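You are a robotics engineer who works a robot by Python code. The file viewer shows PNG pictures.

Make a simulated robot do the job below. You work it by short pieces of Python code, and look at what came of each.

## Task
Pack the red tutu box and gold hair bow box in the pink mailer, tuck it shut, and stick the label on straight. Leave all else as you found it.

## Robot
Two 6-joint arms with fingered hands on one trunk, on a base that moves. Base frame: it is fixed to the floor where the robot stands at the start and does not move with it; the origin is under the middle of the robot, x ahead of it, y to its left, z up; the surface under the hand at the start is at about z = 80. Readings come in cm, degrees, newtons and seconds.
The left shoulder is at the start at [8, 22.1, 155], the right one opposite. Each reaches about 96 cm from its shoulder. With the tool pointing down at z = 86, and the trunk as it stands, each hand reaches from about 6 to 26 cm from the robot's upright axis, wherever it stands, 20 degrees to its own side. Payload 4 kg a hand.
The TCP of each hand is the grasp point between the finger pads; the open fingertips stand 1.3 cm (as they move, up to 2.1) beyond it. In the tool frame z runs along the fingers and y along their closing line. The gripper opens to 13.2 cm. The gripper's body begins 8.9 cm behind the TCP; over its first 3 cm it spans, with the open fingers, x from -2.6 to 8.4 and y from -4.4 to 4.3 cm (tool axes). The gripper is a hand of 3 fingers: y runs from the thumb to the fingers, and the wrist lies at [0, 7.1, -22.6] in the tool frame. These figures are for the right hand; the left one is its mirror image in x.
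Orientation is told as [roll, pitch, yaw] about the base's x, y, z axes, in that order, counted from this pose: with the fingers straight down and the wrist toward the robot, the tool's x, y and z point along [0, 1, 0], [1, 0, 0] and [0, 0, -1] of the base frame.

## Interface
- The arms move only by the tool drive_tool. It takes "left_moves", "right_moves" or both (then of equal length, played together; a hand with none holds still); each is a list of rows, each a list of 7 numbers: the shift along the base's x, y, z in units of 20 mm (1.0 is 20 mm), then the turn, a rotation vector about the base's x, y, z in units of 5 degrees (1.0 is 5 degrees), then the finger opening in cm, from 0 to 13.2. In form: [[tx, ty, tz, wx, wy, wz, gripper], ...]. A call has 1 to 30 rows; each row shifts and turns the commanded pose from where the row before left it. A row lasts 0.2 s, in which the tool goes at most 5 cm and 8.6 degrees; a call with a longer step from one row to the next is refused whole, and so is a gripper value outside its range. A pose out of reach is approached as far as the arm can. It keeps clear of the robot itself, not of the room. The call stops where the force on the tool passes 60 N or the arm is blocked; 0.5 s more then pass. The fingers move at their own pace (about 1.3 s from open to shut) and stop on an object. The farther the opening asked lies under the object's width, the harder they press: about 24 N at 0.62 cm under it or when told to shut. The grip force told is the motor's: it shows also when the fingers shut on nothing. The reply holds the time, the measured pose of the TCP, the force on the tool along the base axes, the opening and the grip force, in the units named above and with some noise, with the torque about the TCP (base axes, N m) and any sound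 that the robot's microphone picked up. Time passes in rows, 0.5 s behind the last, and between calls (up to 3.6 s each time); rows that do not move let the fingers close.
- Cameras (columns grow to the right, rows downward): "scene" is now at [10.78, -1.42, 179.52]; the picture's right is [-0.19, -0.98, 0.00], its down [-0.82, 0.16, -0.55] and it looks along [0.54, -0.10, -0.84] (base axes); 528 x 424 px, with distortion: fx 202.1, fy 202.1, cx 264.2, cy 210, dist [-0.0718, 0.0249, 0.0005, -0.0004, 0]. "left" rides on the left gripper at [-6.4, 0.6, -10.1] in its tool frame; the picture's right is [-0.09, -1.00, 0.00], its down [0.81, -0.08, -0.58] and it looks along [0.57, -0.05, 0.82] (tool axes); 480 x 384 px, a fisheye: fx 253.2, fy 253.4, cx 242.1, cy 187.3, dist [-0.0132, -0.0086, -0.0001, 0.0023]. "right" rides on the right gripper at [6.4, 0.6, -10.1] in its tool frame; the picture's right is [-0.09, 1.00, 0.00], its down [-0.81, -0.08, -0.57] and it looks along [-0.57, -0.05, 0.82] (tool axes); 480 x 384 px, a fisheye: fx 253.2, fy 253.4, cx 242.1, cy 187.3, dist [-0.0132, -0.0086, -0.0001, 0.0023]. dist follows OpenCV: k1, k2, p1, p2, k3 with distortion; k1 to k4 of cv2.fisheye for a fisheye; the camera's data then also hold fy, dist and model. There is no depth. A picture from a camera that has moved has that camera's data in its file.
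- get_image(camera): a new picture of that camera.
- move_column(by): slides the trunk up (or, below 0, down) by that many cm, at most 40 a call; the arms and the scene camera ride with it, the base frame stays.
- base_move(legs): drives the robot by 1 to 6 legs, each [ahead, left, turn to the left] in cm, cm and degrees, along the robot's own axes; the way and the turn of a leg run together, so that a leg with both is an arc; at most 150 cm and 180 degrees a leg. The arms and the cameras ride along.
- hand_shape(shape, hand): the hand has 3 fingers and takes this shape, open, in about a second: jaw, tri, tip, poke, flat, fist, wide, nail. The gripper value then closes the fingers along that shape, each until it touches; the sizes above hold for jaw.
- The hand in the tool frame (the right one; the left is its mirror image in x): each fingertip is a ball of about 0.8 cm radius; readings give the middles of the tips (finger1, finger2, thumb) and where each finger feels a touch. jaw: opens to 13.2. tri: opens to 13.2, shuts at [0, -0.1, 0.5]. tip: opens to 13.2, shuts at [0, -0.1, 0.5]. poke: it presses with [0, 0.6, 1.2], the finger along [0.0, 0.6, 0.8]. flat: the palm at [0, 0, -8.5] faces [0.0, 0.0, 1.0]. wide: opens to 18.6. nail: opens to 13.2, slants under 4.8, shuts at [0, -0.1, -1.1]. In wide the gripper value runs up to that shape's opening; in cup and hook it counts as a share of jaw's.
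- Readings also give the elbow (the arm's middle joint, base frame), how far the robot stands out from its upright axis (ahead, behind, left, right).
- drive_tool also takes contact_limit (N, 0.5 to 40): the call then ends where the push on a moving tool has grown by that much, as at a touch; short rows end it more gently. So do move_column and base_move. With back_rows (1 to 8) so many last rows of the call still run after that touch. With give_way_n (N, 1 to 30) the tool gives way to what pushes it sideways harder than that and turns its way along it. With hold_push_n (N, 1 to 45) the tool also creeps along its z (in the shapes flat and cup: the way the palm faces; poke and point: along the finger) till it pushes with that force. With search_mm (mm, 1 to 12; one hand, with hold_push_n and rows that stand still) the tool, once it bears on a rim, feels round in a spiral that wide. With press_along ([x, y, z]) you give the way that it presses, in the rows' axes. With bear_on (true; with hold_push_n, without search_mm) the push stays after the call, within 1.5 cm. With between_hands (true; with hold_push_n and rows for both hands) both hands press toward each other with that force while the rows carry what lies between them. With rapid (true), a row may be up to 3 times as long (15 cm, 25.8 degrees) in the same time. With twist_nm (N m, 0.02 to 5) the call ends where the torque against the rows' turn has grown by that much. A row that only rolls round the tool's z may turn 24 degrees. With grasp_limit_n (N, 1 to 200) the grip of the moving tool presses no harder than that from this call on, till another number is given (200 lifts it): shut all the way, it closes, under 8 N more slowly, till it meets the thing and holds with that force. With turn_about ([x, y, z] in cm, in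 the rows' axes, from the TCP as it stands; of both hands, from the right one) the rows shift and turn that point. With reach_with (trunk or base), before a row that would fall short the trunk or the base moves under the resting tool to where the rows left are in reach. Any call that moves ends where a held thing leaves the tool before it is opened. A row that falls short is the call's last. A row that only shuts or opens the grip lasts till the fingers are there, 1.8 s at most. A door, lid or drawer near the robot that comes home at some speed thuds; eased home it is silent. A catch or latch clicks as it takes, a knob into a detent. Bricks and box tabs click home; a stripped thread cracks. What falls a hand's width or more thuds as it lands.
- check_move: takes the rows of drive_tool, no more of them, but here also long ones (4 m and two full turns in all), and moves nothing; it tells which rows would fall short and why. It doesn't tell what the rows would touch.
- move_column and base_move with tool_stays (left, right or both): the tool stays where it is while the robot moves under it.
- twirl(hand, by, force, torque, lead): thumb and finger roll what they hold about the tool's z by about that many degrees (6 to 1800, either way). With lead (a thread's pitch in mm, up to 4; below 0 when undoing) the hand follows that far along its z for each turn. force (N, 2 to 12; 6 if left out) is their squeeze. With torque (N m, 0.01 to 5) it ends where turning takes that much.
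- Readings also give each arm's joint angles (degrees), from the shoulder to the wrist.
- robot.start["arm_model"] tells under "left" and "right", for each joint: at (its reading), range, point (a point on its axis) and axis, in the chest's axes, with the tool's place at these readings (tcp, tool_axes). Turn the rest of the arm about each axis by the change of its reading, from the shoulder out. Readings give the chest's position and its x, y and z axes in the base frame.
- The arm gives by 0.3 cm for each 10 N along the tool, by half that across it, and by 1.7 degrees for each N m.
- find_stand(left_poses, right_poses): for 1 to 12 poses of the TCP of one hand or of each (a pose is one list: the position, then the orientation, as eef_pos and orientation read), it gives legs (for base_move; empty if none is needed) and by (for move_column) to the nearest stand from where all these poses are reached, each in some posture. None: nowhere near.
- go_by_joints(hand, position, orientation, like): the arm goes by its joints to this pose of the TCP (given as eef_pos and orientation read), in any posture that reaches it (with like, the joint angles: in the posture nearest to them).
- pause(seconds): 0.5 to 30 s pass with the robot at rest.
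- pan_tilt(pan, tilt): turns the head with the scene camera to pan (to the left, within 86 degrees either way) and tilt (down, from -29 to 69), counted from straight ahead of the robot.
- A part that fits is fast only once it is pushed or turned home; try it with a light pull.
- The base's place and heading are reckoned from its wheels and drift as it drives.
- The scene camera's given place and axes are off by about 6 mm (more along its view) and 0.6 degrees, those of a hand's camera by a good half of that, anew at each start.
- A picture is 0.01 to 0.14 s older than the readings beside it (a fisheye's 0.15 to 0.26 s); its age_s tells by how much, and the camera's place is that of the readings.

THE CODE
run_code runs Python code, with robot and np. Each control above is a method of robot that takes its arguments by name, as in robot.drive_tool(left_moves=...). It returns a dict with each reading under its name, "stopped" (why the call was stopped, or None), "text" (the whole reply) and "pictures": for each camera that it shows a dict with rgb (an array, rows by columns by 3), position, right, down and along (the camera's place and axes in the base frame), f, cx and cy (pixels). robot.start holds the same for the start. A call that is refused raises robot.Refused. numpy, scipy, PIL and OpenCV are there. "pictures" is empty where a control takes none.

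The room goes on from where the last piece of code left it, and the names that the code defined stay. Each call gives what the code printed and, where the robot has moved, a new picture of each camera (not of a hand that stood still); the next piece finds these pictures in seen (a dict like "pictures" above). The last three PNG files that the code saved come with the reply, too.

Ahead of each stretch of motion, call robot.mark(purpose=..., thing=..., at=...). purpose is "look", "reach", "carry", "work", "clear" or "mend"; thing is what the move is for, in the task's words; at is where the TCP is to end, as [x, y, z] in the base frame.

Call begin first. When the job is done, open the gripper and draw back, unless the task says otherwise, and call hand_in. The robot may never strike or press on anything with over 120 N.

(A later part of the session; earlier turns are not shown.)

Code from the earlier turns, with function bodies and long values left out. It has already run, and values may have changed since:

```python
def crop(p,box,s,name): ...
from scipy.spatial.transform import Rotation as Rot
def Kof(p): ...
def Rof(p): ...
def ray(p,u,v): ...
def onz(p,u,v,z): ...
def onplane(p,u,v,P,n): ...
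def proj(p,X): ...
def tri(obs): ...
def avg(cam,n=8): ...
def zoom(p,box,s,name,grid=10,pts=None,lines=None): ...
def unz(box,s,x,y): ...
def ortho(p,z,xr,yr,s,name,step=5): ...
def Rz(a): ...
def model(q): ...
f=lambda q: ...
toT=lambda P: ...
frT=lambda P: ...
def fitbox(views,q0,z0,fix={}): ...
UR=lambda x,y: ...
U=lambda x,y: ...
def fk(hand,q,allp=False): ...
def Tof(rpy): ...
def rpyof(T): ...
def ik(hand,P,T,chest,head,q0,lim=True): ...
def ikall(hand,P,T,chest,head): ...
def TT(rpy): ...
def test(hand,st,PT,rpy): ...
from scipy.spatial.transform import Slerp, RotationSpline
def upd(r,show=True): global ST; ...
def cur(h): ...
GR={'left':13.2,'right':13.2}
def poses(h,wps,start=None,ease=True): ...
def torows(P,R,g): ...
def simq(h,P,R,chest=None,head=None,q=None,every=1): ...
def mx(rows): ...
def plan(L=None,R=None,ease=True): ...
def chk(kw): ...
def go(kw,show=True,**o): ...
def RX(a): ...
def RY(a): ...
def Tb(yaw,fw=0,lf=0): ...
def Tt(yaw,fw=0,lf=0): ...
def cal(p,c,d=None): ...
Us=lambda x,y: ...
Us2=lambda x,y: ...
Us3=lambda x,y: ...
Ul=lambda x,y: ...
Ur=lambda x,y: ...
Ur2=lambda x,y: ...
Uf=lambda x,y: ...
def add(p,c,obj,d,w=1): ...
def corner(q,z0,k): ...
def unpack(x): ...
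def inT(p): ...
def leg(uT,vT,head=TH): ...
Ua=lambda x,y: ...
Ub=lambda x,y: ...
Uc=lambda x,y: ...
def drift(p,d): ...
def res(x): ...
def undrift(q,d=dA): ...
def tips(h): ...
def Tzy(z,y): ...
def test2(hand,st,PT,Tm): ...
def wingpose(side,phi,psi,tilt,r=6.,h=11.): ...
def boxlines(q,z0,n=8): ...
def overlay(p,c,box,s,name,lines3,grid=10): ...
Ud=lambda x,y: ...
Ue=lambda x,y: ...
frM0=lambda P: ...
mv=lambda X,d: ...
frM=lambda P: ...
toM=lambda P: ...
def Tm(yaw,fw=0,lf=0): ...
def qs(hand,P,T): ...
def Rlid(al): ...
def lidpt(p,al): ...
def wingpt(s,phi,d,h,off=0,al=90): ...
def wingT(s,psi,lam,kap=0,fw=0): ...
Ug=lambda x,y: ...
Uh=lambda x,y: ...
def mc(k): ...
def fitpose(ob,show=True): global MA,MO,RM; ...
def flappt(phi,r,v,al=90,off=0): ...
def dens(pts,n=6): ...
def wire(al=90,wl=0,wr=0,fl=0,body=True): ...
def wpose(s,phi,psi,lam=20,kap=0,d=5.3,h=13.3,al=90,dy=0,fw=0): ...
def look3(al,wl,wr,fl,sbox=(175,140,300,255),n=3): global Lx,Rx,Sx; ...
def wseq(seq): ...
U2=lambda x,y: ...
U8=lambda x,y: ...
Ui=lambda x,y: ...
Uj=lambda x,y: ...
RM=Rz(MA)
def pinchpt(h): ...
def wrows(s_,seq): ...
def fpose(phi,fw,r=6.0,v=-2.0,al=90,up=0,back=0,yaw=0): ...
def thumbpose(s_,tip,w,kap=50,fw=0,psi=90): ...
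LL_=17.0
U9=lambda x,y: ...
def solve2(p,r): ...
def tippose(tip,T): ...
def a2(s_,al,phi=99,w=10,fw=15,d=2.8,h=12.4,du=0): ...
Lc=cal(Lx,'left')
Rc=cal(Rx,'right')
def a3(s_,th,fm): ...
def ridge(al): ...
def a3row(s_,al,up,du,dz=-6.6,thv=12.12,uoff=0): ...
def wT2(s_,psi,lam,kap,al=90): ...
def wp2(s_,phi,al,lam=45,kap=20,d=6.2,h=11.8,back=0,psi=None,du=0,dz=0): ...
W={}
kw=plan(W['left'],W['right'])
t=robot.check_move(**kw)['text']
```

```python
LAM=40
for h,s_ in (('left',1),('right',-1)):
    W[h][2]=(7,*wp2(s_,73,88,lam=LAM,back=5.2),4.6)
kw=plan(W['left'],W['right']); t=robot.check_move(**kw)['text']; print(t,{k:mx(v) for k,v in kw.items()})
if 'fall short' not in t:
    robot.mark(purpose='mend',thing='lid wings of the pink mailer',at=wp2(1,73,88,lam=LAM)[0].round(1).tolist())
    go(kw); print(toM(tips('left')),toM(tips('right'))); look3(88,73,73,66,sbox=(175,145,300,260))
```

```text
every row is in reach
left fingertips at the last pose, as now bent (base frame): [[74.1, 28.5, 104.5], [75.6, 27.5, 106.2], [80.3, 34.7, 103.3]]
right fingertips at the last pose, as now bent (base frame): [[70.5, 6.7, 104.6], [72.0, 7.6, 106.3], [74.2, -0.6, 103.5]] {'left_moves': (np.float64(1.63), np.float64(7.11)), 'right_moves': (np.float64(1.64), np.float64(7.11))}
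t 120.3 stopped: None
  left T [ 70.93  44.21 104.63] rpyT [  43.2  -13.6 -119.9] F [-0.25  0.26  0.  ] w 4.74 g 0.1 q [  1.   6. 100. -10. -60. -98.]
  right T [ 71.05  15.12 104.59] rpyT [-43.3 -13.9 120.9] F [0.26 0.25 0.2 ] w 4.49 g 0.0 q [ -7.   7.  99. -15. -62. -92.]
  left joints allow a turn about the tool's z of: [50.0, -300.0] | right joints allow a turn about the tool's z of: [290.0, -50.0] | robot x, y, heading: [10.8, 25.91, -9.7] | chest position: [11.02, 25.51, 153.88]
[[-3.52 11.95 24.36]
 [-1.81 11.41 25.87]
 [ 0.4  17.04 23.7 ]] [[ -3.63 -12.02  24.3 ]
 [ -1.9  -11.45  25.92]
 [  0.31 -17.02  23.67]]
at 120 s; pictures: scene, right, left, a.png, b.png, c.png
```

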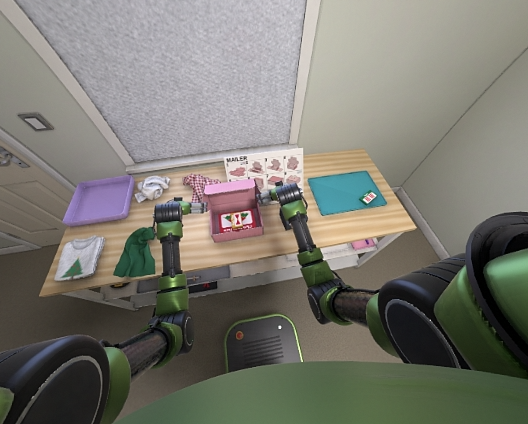

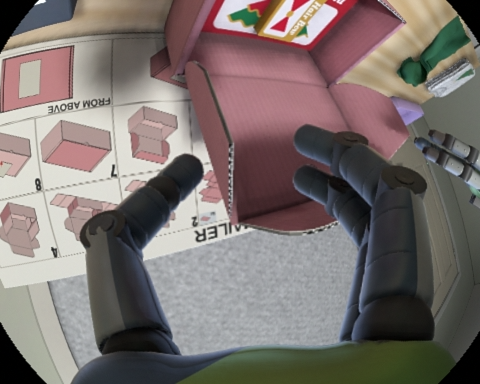

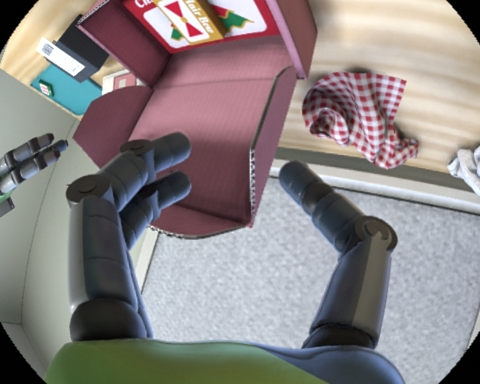

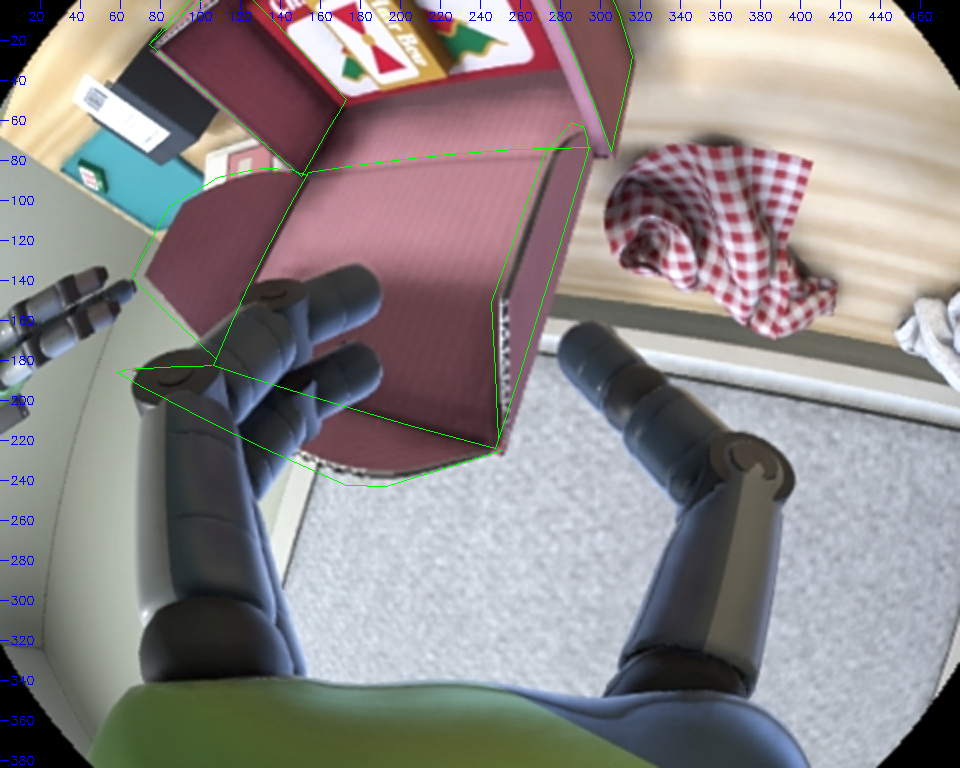

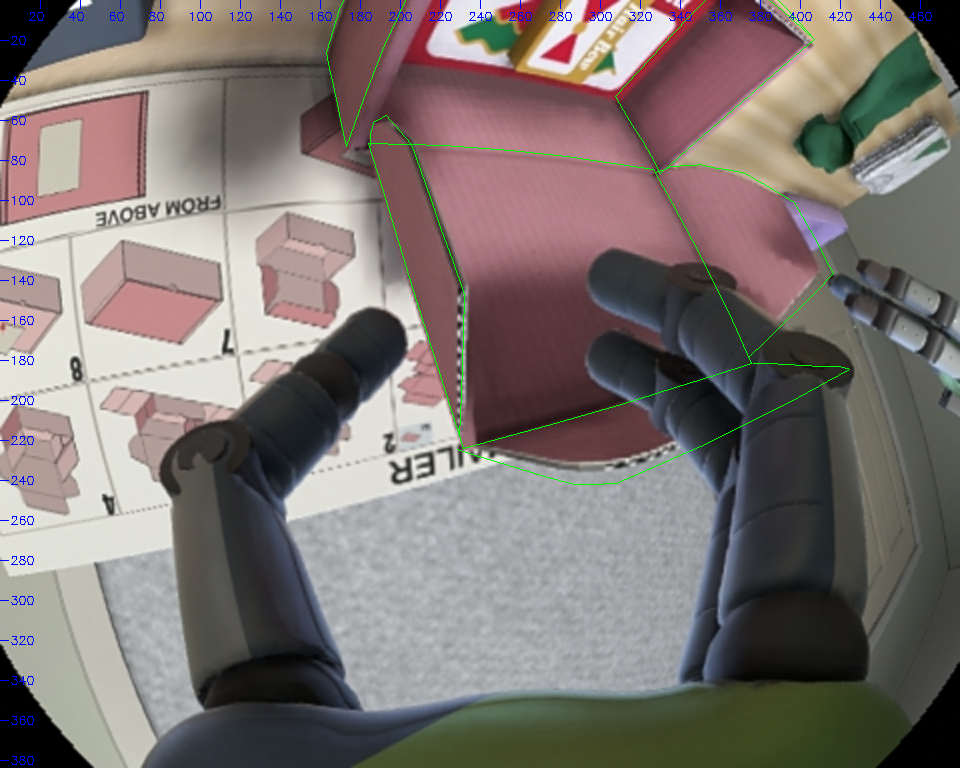

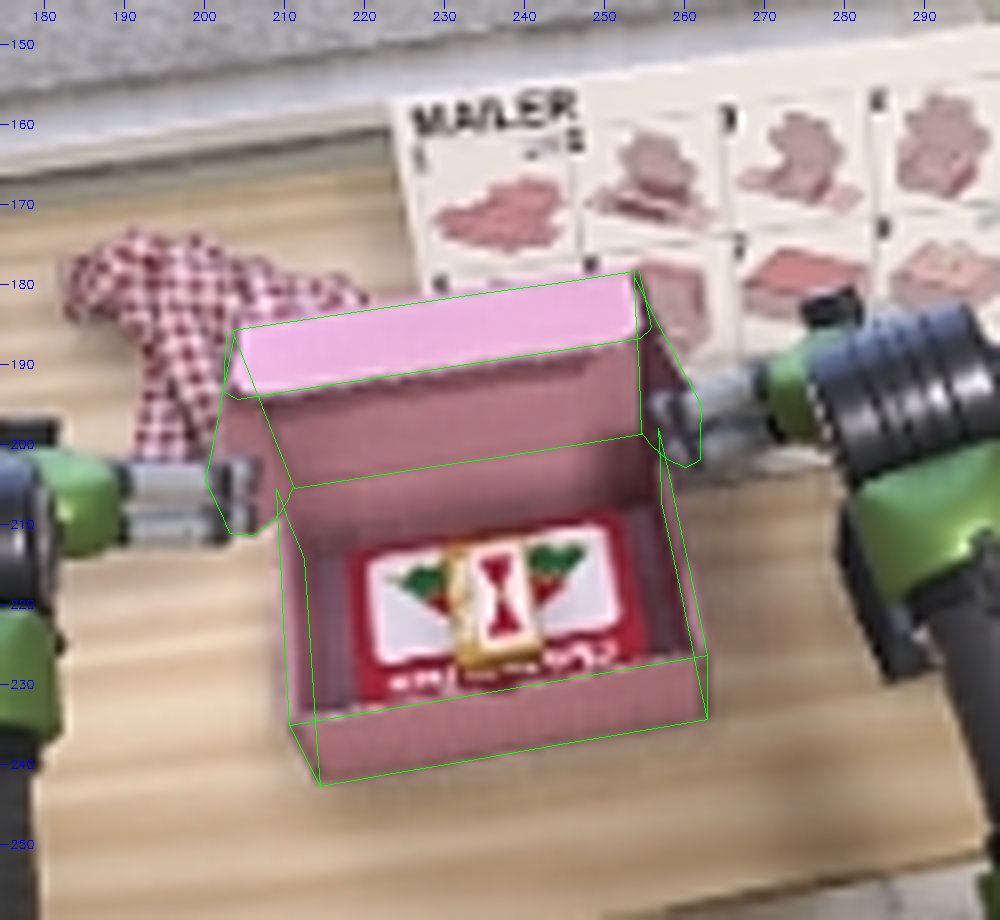

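```python
DP,HP=5.8,11.6
for h,s_ in (('left',1),('right',-1)):
    W[h]=[(3,*wp2(s_,75,88,LAM,d=DP,h=HP,back=1.6),3.4),(2,*wp2(s_,83,88,LAM,d=DP,h=HP,back=.2),2.4),(3,*wp2(s_,95,88,LAM,d=DP,h=HP),1.2)]
kw=plan(W['left'],W['right']); t=robot.check_move(**kw)['text']; print(t,{k:mx(v) for k,v in kw.items()})
if 'fall short' not in t:
    robot.mark(purpose='reach',thing='lid wings of the pink mailer',at=W['left'][-1][1].round(1).tolist())
    go(kw)
    r=go(dict(left_moves=[[0]*7],right_moves=[[0]*7]),grasp_limit_n=13); print(pinchpt('left'),pinchpt('right'))
    if r.get('left_touch') and r.get('right_touch'):
        robot.mark(purpose='work',thing='lid of the pink mailer',at=wp2(1,95,42,LAM,d=DP,h=HP)[0].round(1).tolist())
        for h,s_ in (('left',1),('right',-1)):
            W[h]=[(1,*wp2(s_,95,al,LAM,d=DP,h=HP),0.) for al in (85,81,77,73,69,65)]
        kw=plan(W['left'],W['right'],ease=False)
        for k in kw: kw[k]+=[[0]*7]*3
        r=go(kw,contact_limit=10); print(pinchpt('left'),pinchpt('right'),r['left_wrist_torque'],r['right_wrist_torque'])
        look3(65,95,95,68,sbox=(175,145,300,260))
```

```text
every row is in reach
left fingertips at the last pose, as now bent (base frame): [[78.7, 24.9, 100.2], [80.5, 24.7, 101.8], [81.5, 30.6, 99.5]]
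right fingertips at the last pose, as now bent (base frame): [[76.1, 8.8, 100.3], [77.8, 8.3, 102.0], [76.8, 2.4, 99.6]] {'left_moves': (np.float64(1.51), np.float64(4.85)), 'right_moves': (np.float64(1.51), np.float64(4.85))}
t 122.6 stopped: None
  left T [ 74.42  40.98 100.67] rpyT [ 43.7 -15.  -98.4] F [ 0.04  1.53 -1.7 ] w 1.54 g 6.7 q [-10.  10.  87. -33. -65. -61.]
  right T [ 74.66  18.16 100.77] rpyT [-44.  -14.7  98.9] F [-1.35 -0.43  1.2 ] w 1.09 g 3.9 q [-17.  12.  84. -37. -68. -55.]
  left_touch: [-, -, [0.03, -0.45, 0.44]] | right_touch: [[1.13, 0.4, 0.09], [-1.18, 0.37, 0.11], [0.01, 0.01, 0.3]] | left joints allow a turn about the tool's z of: [70.0, -260.0] | right joints allow a turn about the tool's z of: [260.0, -80.0] | robot x, y, heading: [10.8, 25.91, -9.7] | chest position: [11.01, 25.52, 153.89]
t 123.3 stopped: None
  left T [ 74.46  40.96 100.63] rpyT [ 43.7 -15.  -98.4] F [-0.24  1.38  0.2 ] w 1.09 g 12.8 q [-10.  10.  87. -33. -65. -61.]
  right T [ 74.52  18.14 100.62] rpyT [-43.9 -14.7  99. ] F [ 0.2  -0.57  0.2 ] w 0.78 g 13.2 q [-17.  12.  84. -37. -68. -55.]
  left_mean force: [0.32, 0.74, -0.11] | left_touch: [[-1.06, 0.16, 0.12], [1.15, 0.17, 0.01], [0.01, -0.3, 0.29]] | right_mean force: [-0.51, -0.69, 0.29] | right_touch: [[1.08, 0.3, 0.2], [-1.2, 0.28, 0.11], [0.0, -0.11, 0.41]] | left joints allow a turn about the tool's z of: [70.0, -260.0] | right joints allow a turn about the tool's z of: [260.0, -80.0] | robot x, y, heading: [10.81, 25.91, -9.7] | chest position: [11.17, 25.35, 153.97]
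[ 2.25 11.33 20.6 ] [  2.18 -11.35  20.53]
t 126.2 stopped: None
  left T [70.34 40.9  97.23] rpyT [  67.   -10.3 -103.6] F [0.6  1.83 0.4 ] w 0.77 g 13.1 q [-14.  -2.  83. -63. -40. -22.]
  right T [70.42 18.58 97.3 ] rpyT [-67.2 -10.5 104.4] F [ 0.88 -0.97  1.5 ] w 0.75 g 13.4 q [-22.   0.  80. -66. -47. -17.]
  left_mean force: [0.75, 1.4, 1.66] | left_touch: [[-1.09, 0.14, 0.2], [1.19, 0.12, 0.13], [0.04, -0.25, 0.42]] | right_mean force: [0.53, -1.36, 1.72] | right_touch: [[1.17, 0.41, 0.1], [-1.15, 0.32, 0.06], [-0.01, -0.02, 0.45]] | left joints allow a turn about the tool's z of: [70.0, -260.0] | right joints allow a turn about the tool's z of: [250.0, -80.0] | robot x, y, heading: [10.8, 25.91, -9.7] | chest position: [10.96, 25.43, 153.89]
[-1.76 11.29 17.23] [ -1.86 -10.87  17.29] [-0.01, 0.04, 0.03] [0.0, 0.01, -0.05]
at 126 s; pictures: scene, right, left, a.png, b.png, c.png
```

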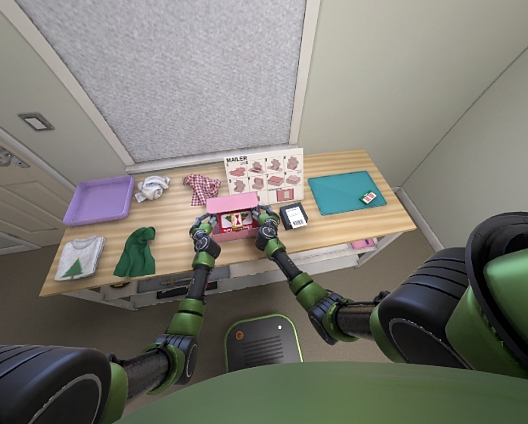

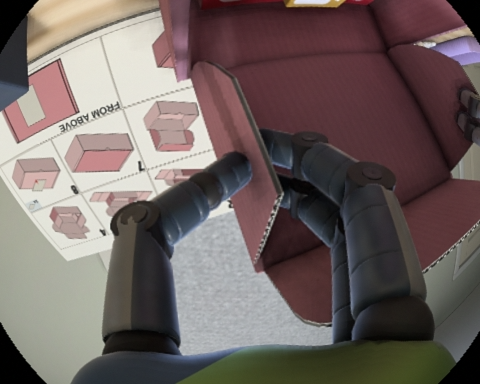

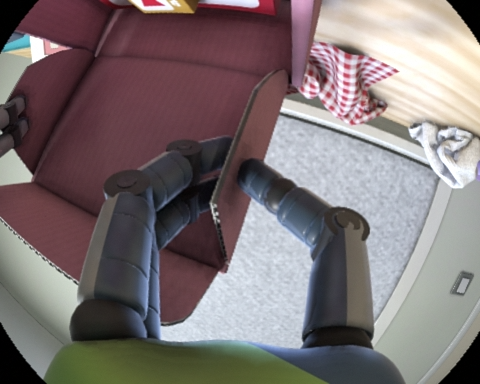

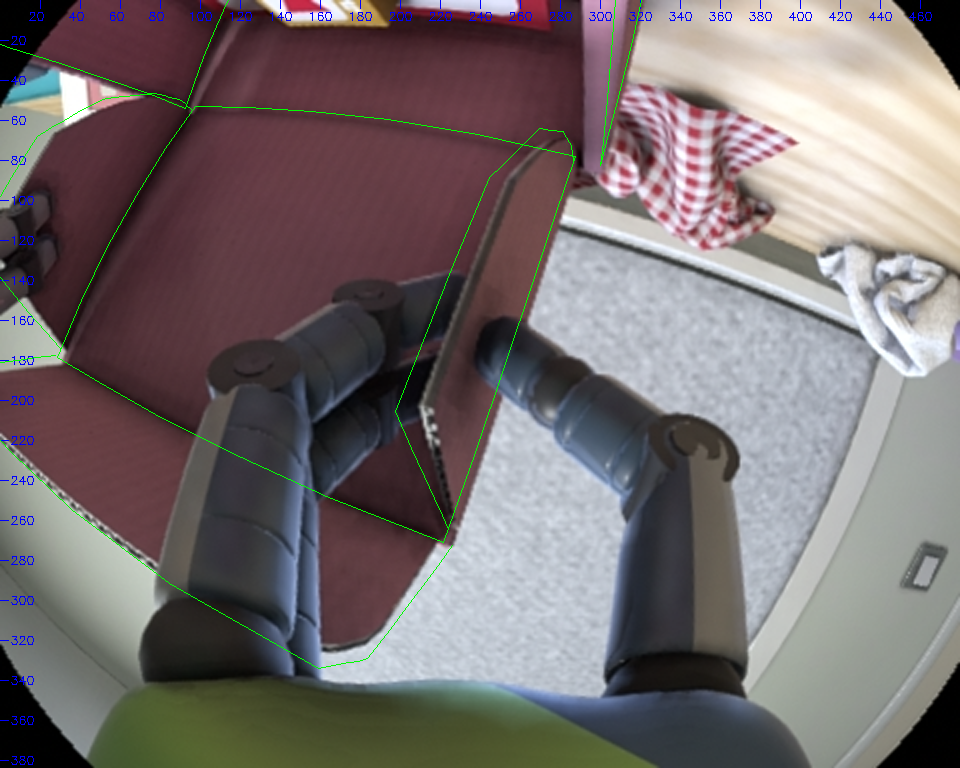

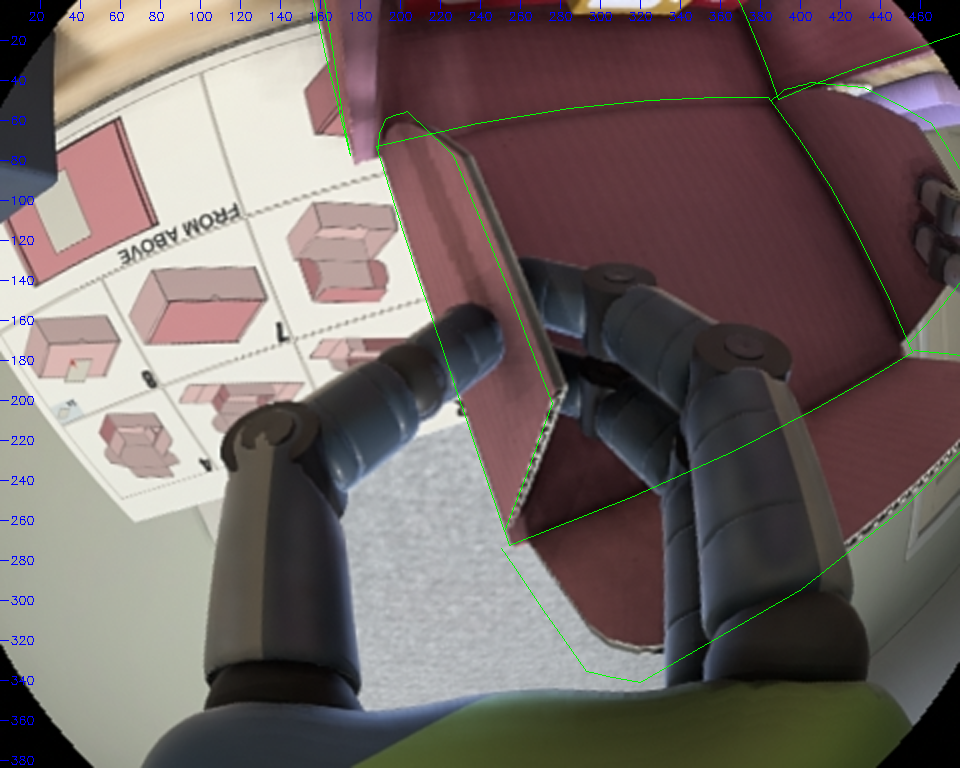

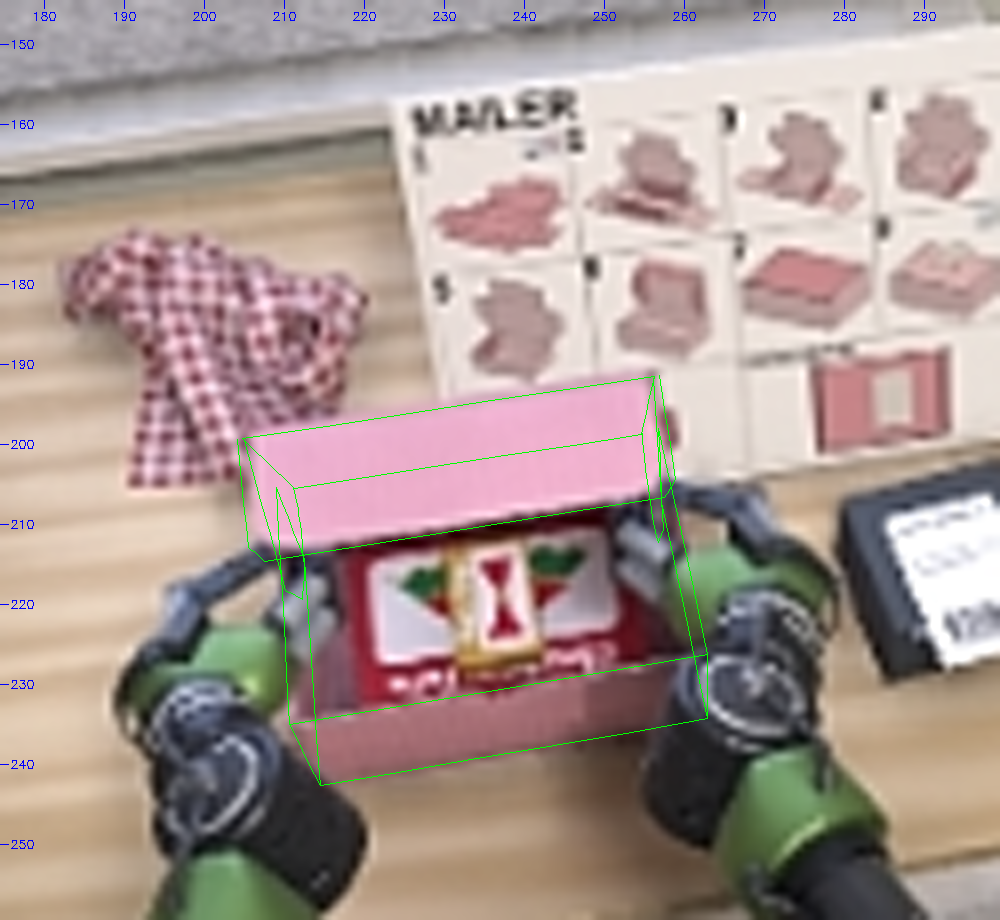

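```python
for h,s_ in (('left',1),('right',-1)):
    W[h]=[(1,*wp2(s_,95,al,lam,d=DP,h=HP),0.) for al,lam in ((61,39),(57,37.5),(53,36),(49,34.5),(45,33),(42,32),(40,31))]
    simq(h,[w[1] for w in W[h]],[w[2] for w in W[h]],every=3)
kw=plan(W['left'],W['right'],ease=False)
for k in kw: kw[k]+=[[0]*7]*3
t=robot.check_move(**kw)['text']; print(t)
if 'fall short' not in t:
    r=go(kw,contact_limit=8); print(pinchpt('left'),pinchpt('right'),r['left_wrist_torque'],r['right_wrist_torque'])
    look3(40,95,95,68,sbox=(175,165,300,280))
```

```text
0 [-14.  -3.  80. -71. -39. -13.] 0.0
3 [-15.  -2.  70. -95. -37.  15.] 0.0
6 [ -15.    0.   59. -112.  -41.   37.] 0.0
0 [-22.   0.  77. -72. -45.  -9.] 0.0
3 [-23.   1.  66. -92. -44.  15.] 0.0
6 [ -24.    4.   55. -106.  -48.   35.] 0.0
every row is in reach
left fingertips at the last pose, as now bent (base frame): [[73.6, 28.2, 90.7], [73.9, 28.2, 93.1], [74.3, 29.6, 91.7]]
right fingertips at the last pose, as now bent (base frame): [[70.3, 7.6, 90.8], [70.6, 7.4, 93.1], [70.5, 5.9, 91.8]]
t 129.4 stopped: None
  left T [67.79 40.78 91.87] rpyT [  82.9   -6.9 -106.2] F [ 0.75  1.55 -0.3 ] w 0.74 g 12.5 q [ -15.   -0.   59. -112.  -42.   37.]
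  right T [68.08 18.41 91.89] rpyT [-83.1  -6.6 107. ] F [-0.65 -1.53  2.4 ] w 0.69 g 13.0 q [ -24.    3.   55. -107.  -48.   35.]
  left_mean force: [1.33, 1.02, -0.03] | left_touch: [[-1.04, 0.13, 0.18], [1.18, 0.18, 0.03], [-0.05, -0.26, 0.42]] | right_mean force: [0.21, -1.13, 2.23] | right_touch: [[1.23, 0.34, 0.22], [-1.08, 0.3, 0.19], [-0.03, -0.06, 0.42]] | left joints allow a turn about the tool's z of: [60.0, -210.0] | right joints allow a turn about the tool's z of: [210.0, -50.0] | robot x, y, heading: [10.81, 25.91, -9.7] | chest position: [10.98, 25.43, 153.88]
[-4.29 11.19 11.94] [ -4.27 -10.99  11.98] [-0.02, -0.09, 0.03] [-0.05, -0.05, -0.02]
at 129 s; pictures: scene, right, left, a.png, b.png, c.png
```

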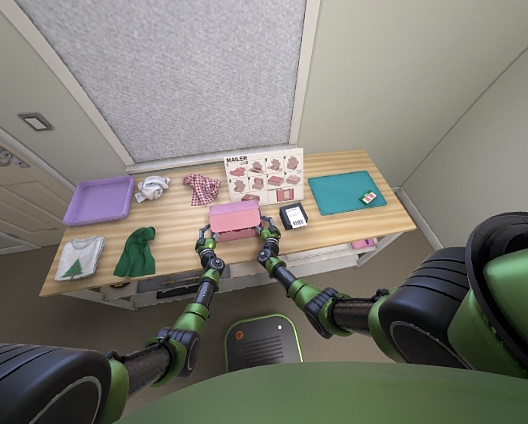

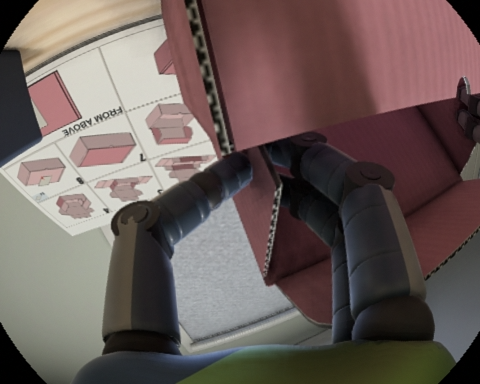

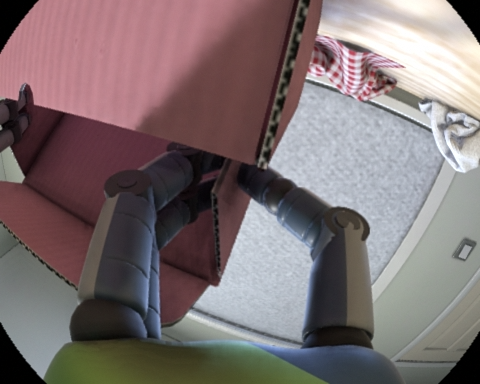

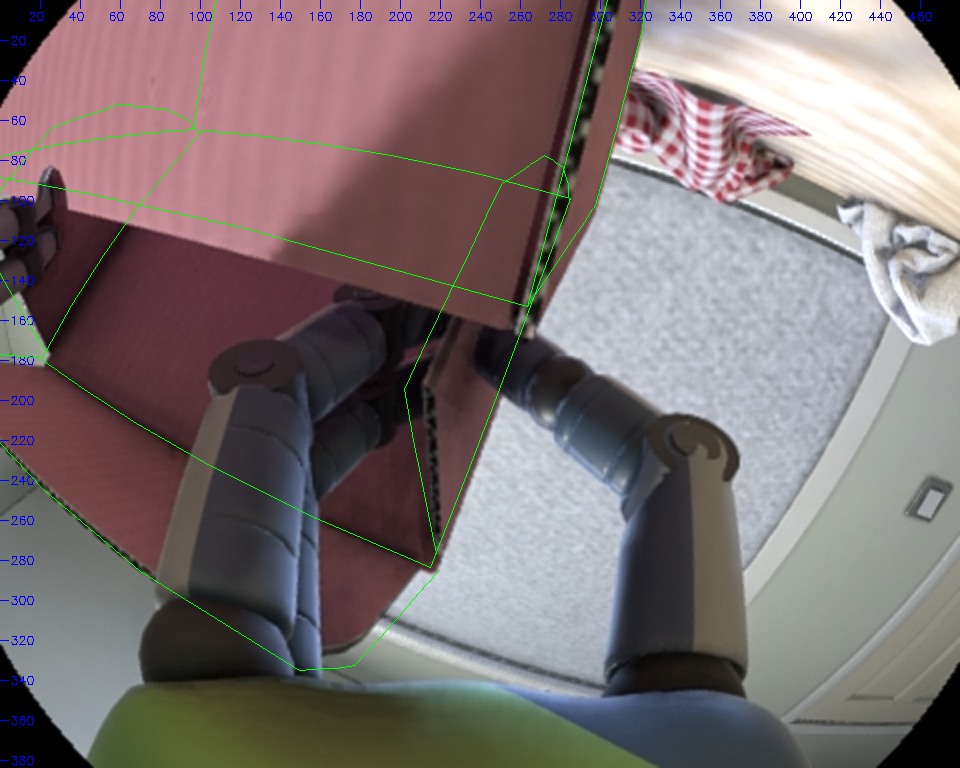

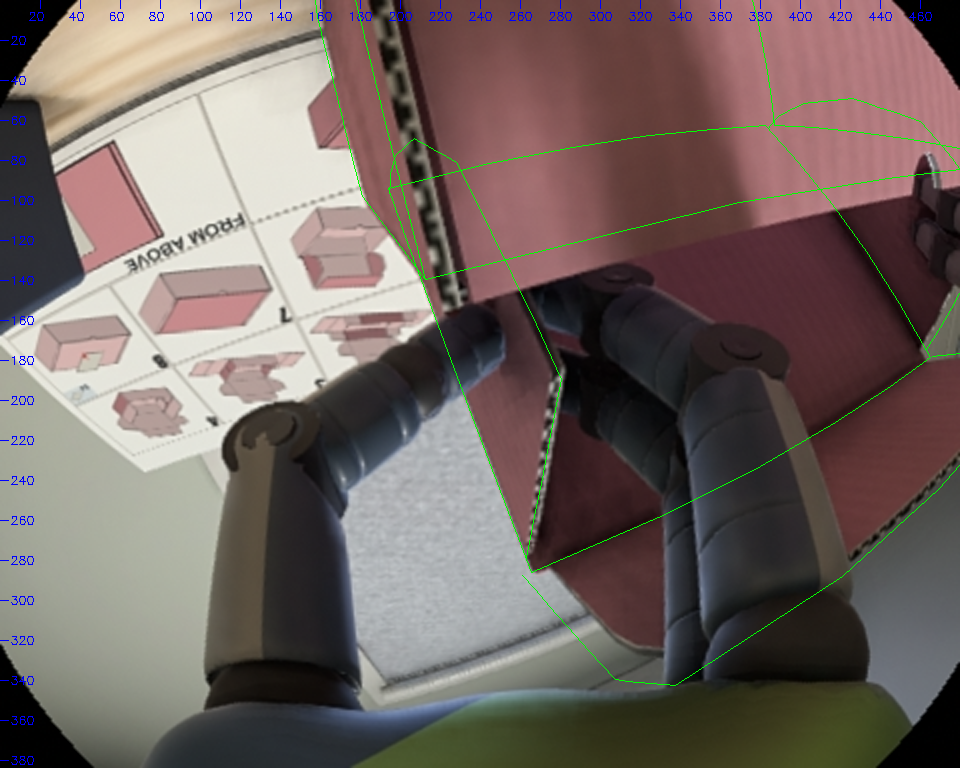

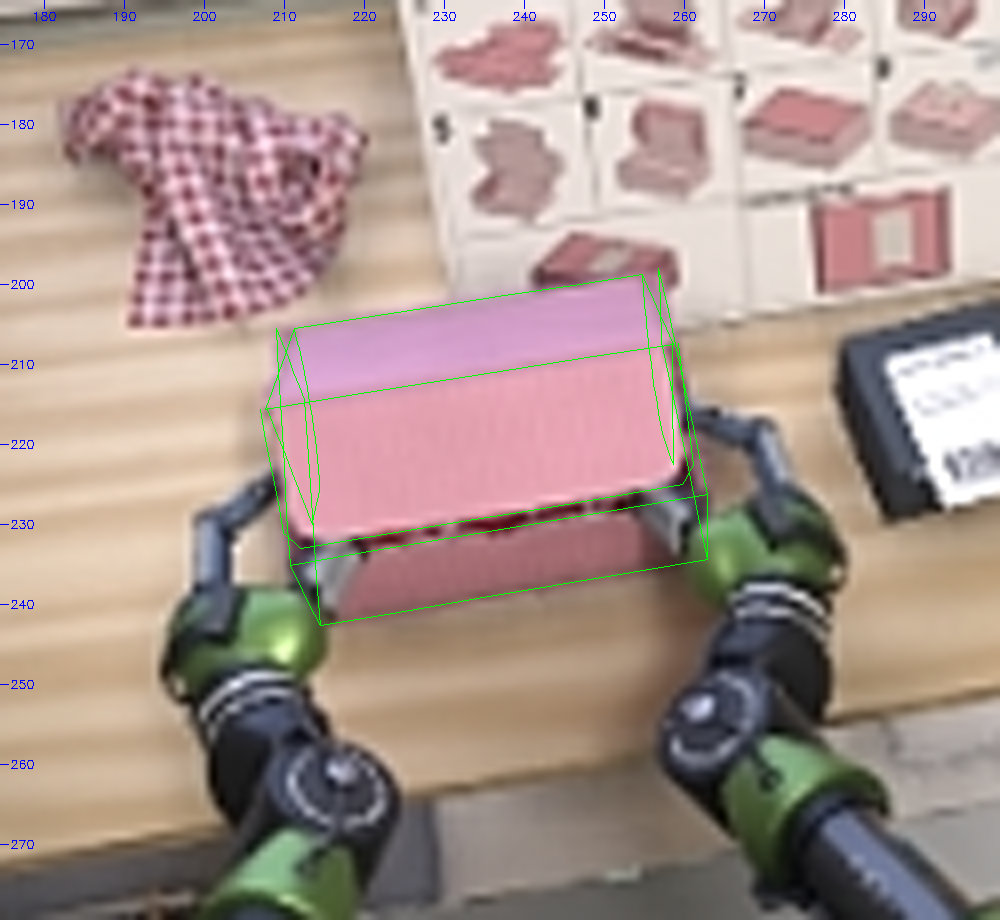

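```python
robot.mark(purpose='carry',thing='pink mailer',at=(cur('left')[0]+RM@[-3.5,0,0]).round(1).tolist())
rows=[[*(RM@np.array([-d,0,0])/2),0,0,0,0] for d in (.5,.9,.9,.8,.4)]+[[0]*7]*2
r=go(dict(left_moves=rows,right_moves=rows),contact_limit=8)
MO=frM([-3.5,0,0]); print(pinchpt('left'),pinchpt('right'))
look3(40,95,95,68,sbox=(175,165,300,280))
def sq(al,phi,r=4.6,a=3.6,v=0.,gap=0.,tg=0.):
    """left hand over the lid's corner: thumb on the lid, two fingers on the flap"""
    th=lidpt([8.5+.22+.8+tg,v,9+LL_-a],al); fm=flappt(phi,r,v,al,.22+.8+gap)
    y=fm-th; D=np.linalg.norm(y); y/=D; x=np.array([0,-1.,0]); z=np.cross(x,y); T=np.c_[x,y,z]
    return frM((th+fm)/2+T@np.array([0,.02,-.47])),RM@T,D-1.65
for al,phi in [(40,68),(40,110),(20,110)]:
    P,T,w=sq(al,phi); print(al,phi,toM(P),(RM.T@T)[:,2],w,qs('left',P,T))
```

```text
t 131.4 stopped: None
  left T [64.37 40.93 91.85] rpyT [  82.8   -6.9 -106.2] F [-0.27  0.97  0.7 ] w 0.74 g 12.6 q [ -17.   -5.   65. -110.  -43.   35.]
  right T [64.61 18.22 91.87] rpyT [-83.   -6.6 106.9] F [ 1.48 -0.36  2.2 ] w 0.65 g 13.1 q [ -26.   -2.   61. -104.  -50.   33.]
  left_mean force: [0.5, 1.11, -0.36] | left_touch: [[-1.19, 0.17, 0.28], [1.14, 0.18, 0.08], [-0.05, -0.27, 0.43]] | right_mean force: [1.13, -0.96, 2.34] | right_touch: [[1.13, 0.27, 0.17], [-1.07, 0.25, 0.17], [0.01, -0.04, 0.45]] | left joints allow a turn about the tool's z of: [60.0, -250.0] | right joints allow a turn about the tool's z of: [250.0, -70.0] | robot x, y, heading: [10.81, 25.91, -9.7] | chest position: [10.95, 25.44, 153.89]
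[-4.21 11.31 11.93] [ -4.19 -11.18  11.98]
40 68 [-5.09 -0.   19.  ] [-0.03  0.   -1.  ] 6.308531302542475 [[-24, 15, 86, -16, -67, -154]]
40 110 [-4.28 -0.   17.6 ] [ 0.38  0.   -0.93] 4.776814648625912 [[-29, 3, 91, -39, -43, -134]]
20 110 [-6.45  0.   12.71] [ 0.67 -0.   -0.74] 4.776814648625912 [[-35, -3, 79, -96, -35, -77]]
at 131 s; pictures: scene, right, left, a.png, b.png, c.png
```

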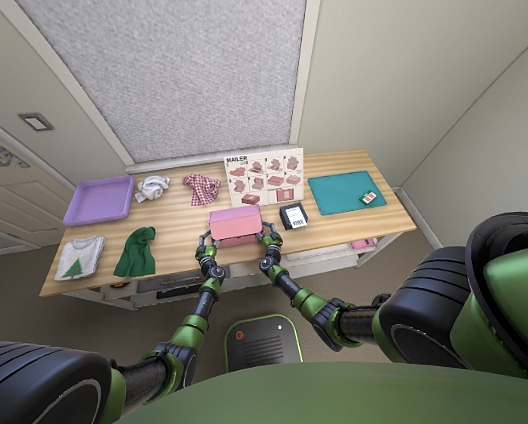

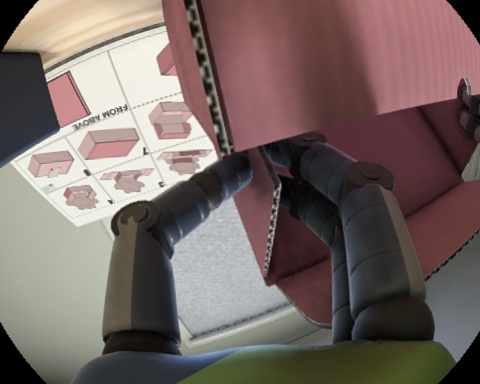

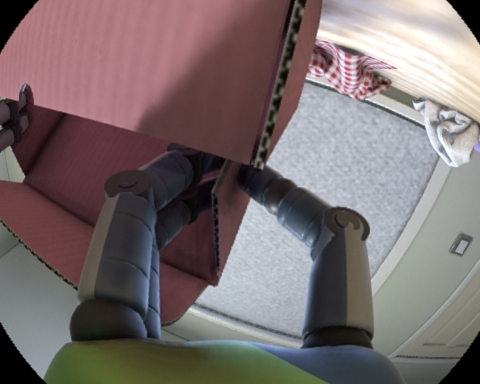

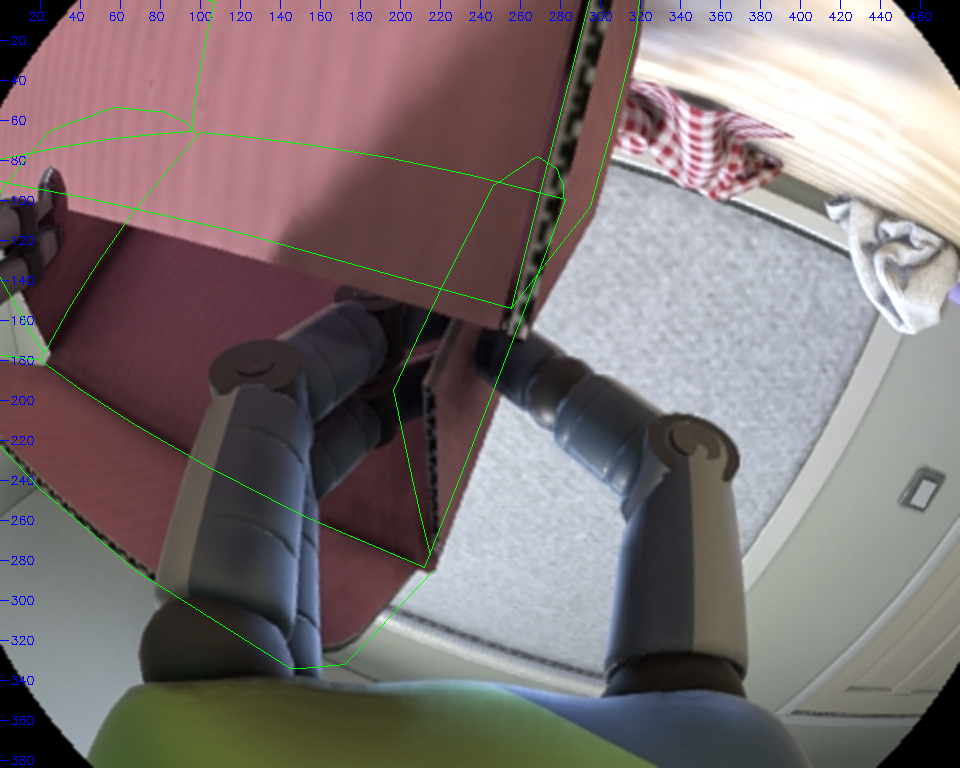

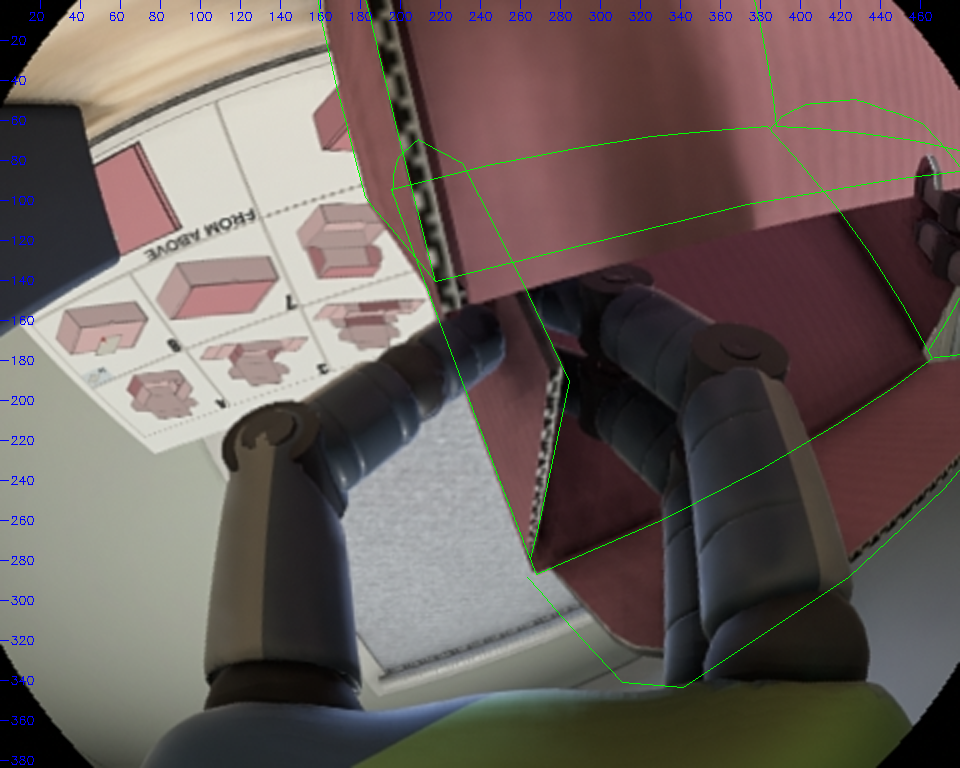

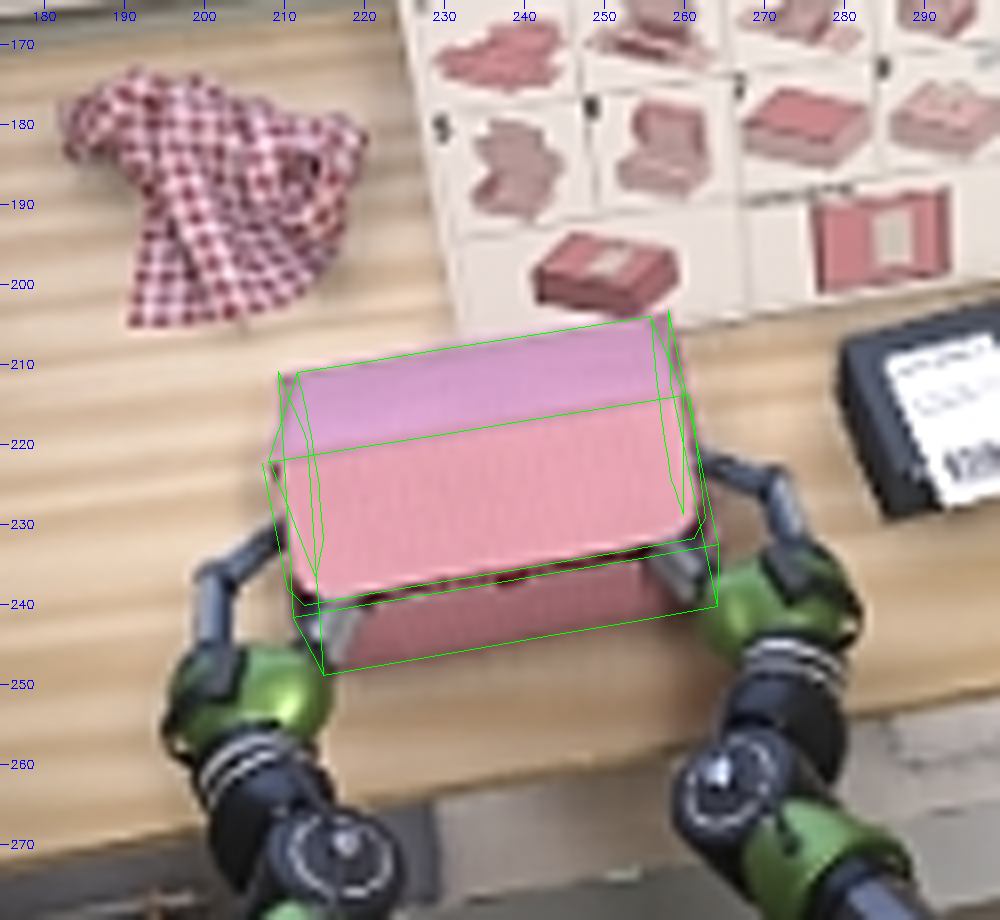

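```python
PL,TL,_=cur('left'); TLm=RM.T@TL
Ps,Ts,ws=sq(40,68,gap=.5,tg=.3)
sl=Slerp([0,1],Rot.from_matrix([TL,Ts])); print(np.degrees(Rot.from_matrix(Ts@TL.T).magnitude()))
GR['left']=.7
L=[(2,PL+RM@[-.5,0,.15],TL,3.0),(5,frM([-13.2,12.6,13.9]),sl(.06).as_matrix(),3.6),(6,frM([-15.5,10,21.5]),sl(.42).as_matrix(),5.5),(6,frM([-8.5,2.5,25]),sl(.85).as_matrix(),7.2),(4,Ps+[0,0,2.4],Ts,ws)]
P_,R_,g_=poses('left',L); simq('left',P_,R_,every=2)
for i in range(0,len(P_),2): print(i,toM(P_[i]+R_[i]@[1.2,g_[i]/2+.8,.5]),toM(P_[i]+R_[i]@[-1.2,g_[i]/2+.8,.5]),toM(P_[i]+R_[i]@[0,-g_[i]/2-.8,.5]),toM(P_[i]+R_[i]@[-8.4,.6,-10]))
kw=plan(L); t=robot.check_move(**kw)['text']; print(t,mx(kw['left_moves']))
```

```text
111.09007323217354
0 [ -17.   -5.   64. -110.  -43.   36.] 0.0
2 [ -17.   -5.   65. -110.  -43.   35.] 0.0
4 [ -17.   -9.   70. -109.  -41.   32.] 0.0
6 [ -17.  -17.   79. -108.  -40.   28.] 0.0
8 [ -15.  -23.   88. -105.  -34.   17.] 0.0
10 [-11. -27. 102. -83. -23. -20.] 0.0
12 [-10. -27. 113. -43. -24. -74.] 0.0
14 [ -11.  -23.  119.  -21.  -36. -109.] 0.0
16 [ -15.  -12.  118.  -15.  -54. -128.] 0.0
18 [ -20.    1.  111.  -14.  -67. -142.] 0.0
20 [ -22.    9.  102.  -14.  -72. -150.] 0.0
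22 [ -23.   15.   92.  -15.  -72. -154.] 0.0
23 [ -24.   16.   89.  -15.  -72. -155.] 0.0
0 [-4.16 10.17 13.22] [-4.53  9.98 10.85] [-3.7  12.26 11.76] [-15.43  13.06   5.  ]
2 [-4.66  9.41 13.4 ] [-5.03  9.22 11.03] [-3.74 13.02 11.75] [-15.7   13.06   5.09]
4 [-6.91  9.28 13.76] [-7.32  9.15 11.4 ] [-5.67 13.75 12.09] [-17.86  13.77   5.68]
6 [-11.44   9.93  14.5 ] [-11.91   9.89  12.14] [-10.03  14.66  12.92] [-22.39  15.13   6.8 ]
8 [-14.05   9.67  15.6 ] [-14.64   9.86  13.28] [-12.21  14.77  14.3 ] [-24.89  16.43   8.97]
10 [-15.73   8.54  18.03] [-16.52   9.2   15.86] [-12.9   14.05  17.36] [-25.8   18.04  13.93]
12 [-16.96   7.23  20.73] [-17.84   8.35  18.8 ] [-12.93  12.84  20.65] [-25.56  18.84  19.45]
14 [-17.15   5.75  22.27] [-18.03   7.33  20.69] [-11.75  10.97  22.68] [-23.44  18.74  24.2 ]
16 [-15.3    3.14  23.57] [-16.04   5.13  22.46] [-8.45  7.47 24.19] [-18.49  16.44  28.77]
18 [-13.02   0.83  24.42] [-13.5   3.1  23.8] [-4.88  3.91 24.82] [-12.74  13.2   32.37]
20 [-11.22  -0.37  23.99] [-11.46   2.    23.7 ] [-2.76  1.72 23.99] [-8.81 10.74 33.32]
22 [-9.65 -1.1  22.08] [-9.7   1.3  22.03] [-1.28  0.27 21.7 ] [-5.81  8.82 32.2 ]
every row is in reach
left fingertips at the last pose, as now bent (base frame): [[67.4, 19.7, 101.3], [66.8, 17.4, 101.4], [68.7, 18.3, 101.4]] (np.float64(2.34), np.float64(8.48))
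at 131 s; pictures: scene
```

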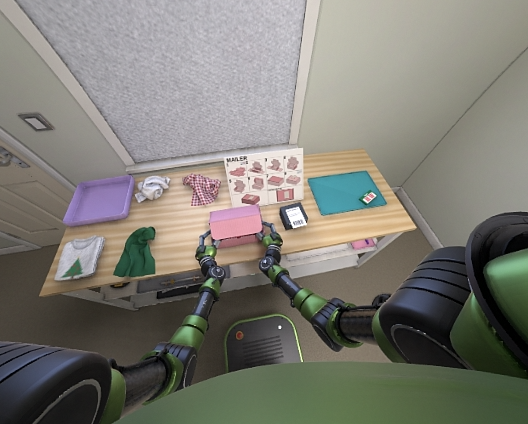

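```python
robot.mark(purpose='reach',thing='lid and tuck flap of the pink mailer',at=Ps.round(1).tolist())
r=go(kw); print(toM(tips('left')),pinchpt('right'))
look3(40,88,95,68,sbox=(175,165,300,280))
```

```text
t 137.1 stopped: None
  left T [ 63.92  29.54 101.69] rpyT [  -0.1   -3.7 -179.9] F [0.42 1.09 0.3 ] w 6.91 g 0.1 q [ -24.   16.   90.  -15.  -73. -156.]
  right T [64.46 18.35 91.96] rpyT [-83.   -6.6 106.9] F [-0.13 -1.04  1.8 ] w 0.54 g 13.2 q [ -27.   -2.   61. -104.  -50.   33.]
  right_touch: [[1.12, 0.35, 0.21], [-1.24, 0.23, 0.17], [-0.06, -0.14, 0.39]] | left joints allow a turn about the tool's z of: [10.0, -90.0] | robot x, y, heading: [10.8, 25.91, -9.7] | chest position: [11.09, 25.41, 153.84]
[[-9.26  1.04 21.61]
 [-9.33 -1.25 21.63]
 [-0.65 -0.07 21.15]] [ -4.28 -11.1   12.07]
at 137 s; pictures: scene, left, a.png, b.png, c.png
```

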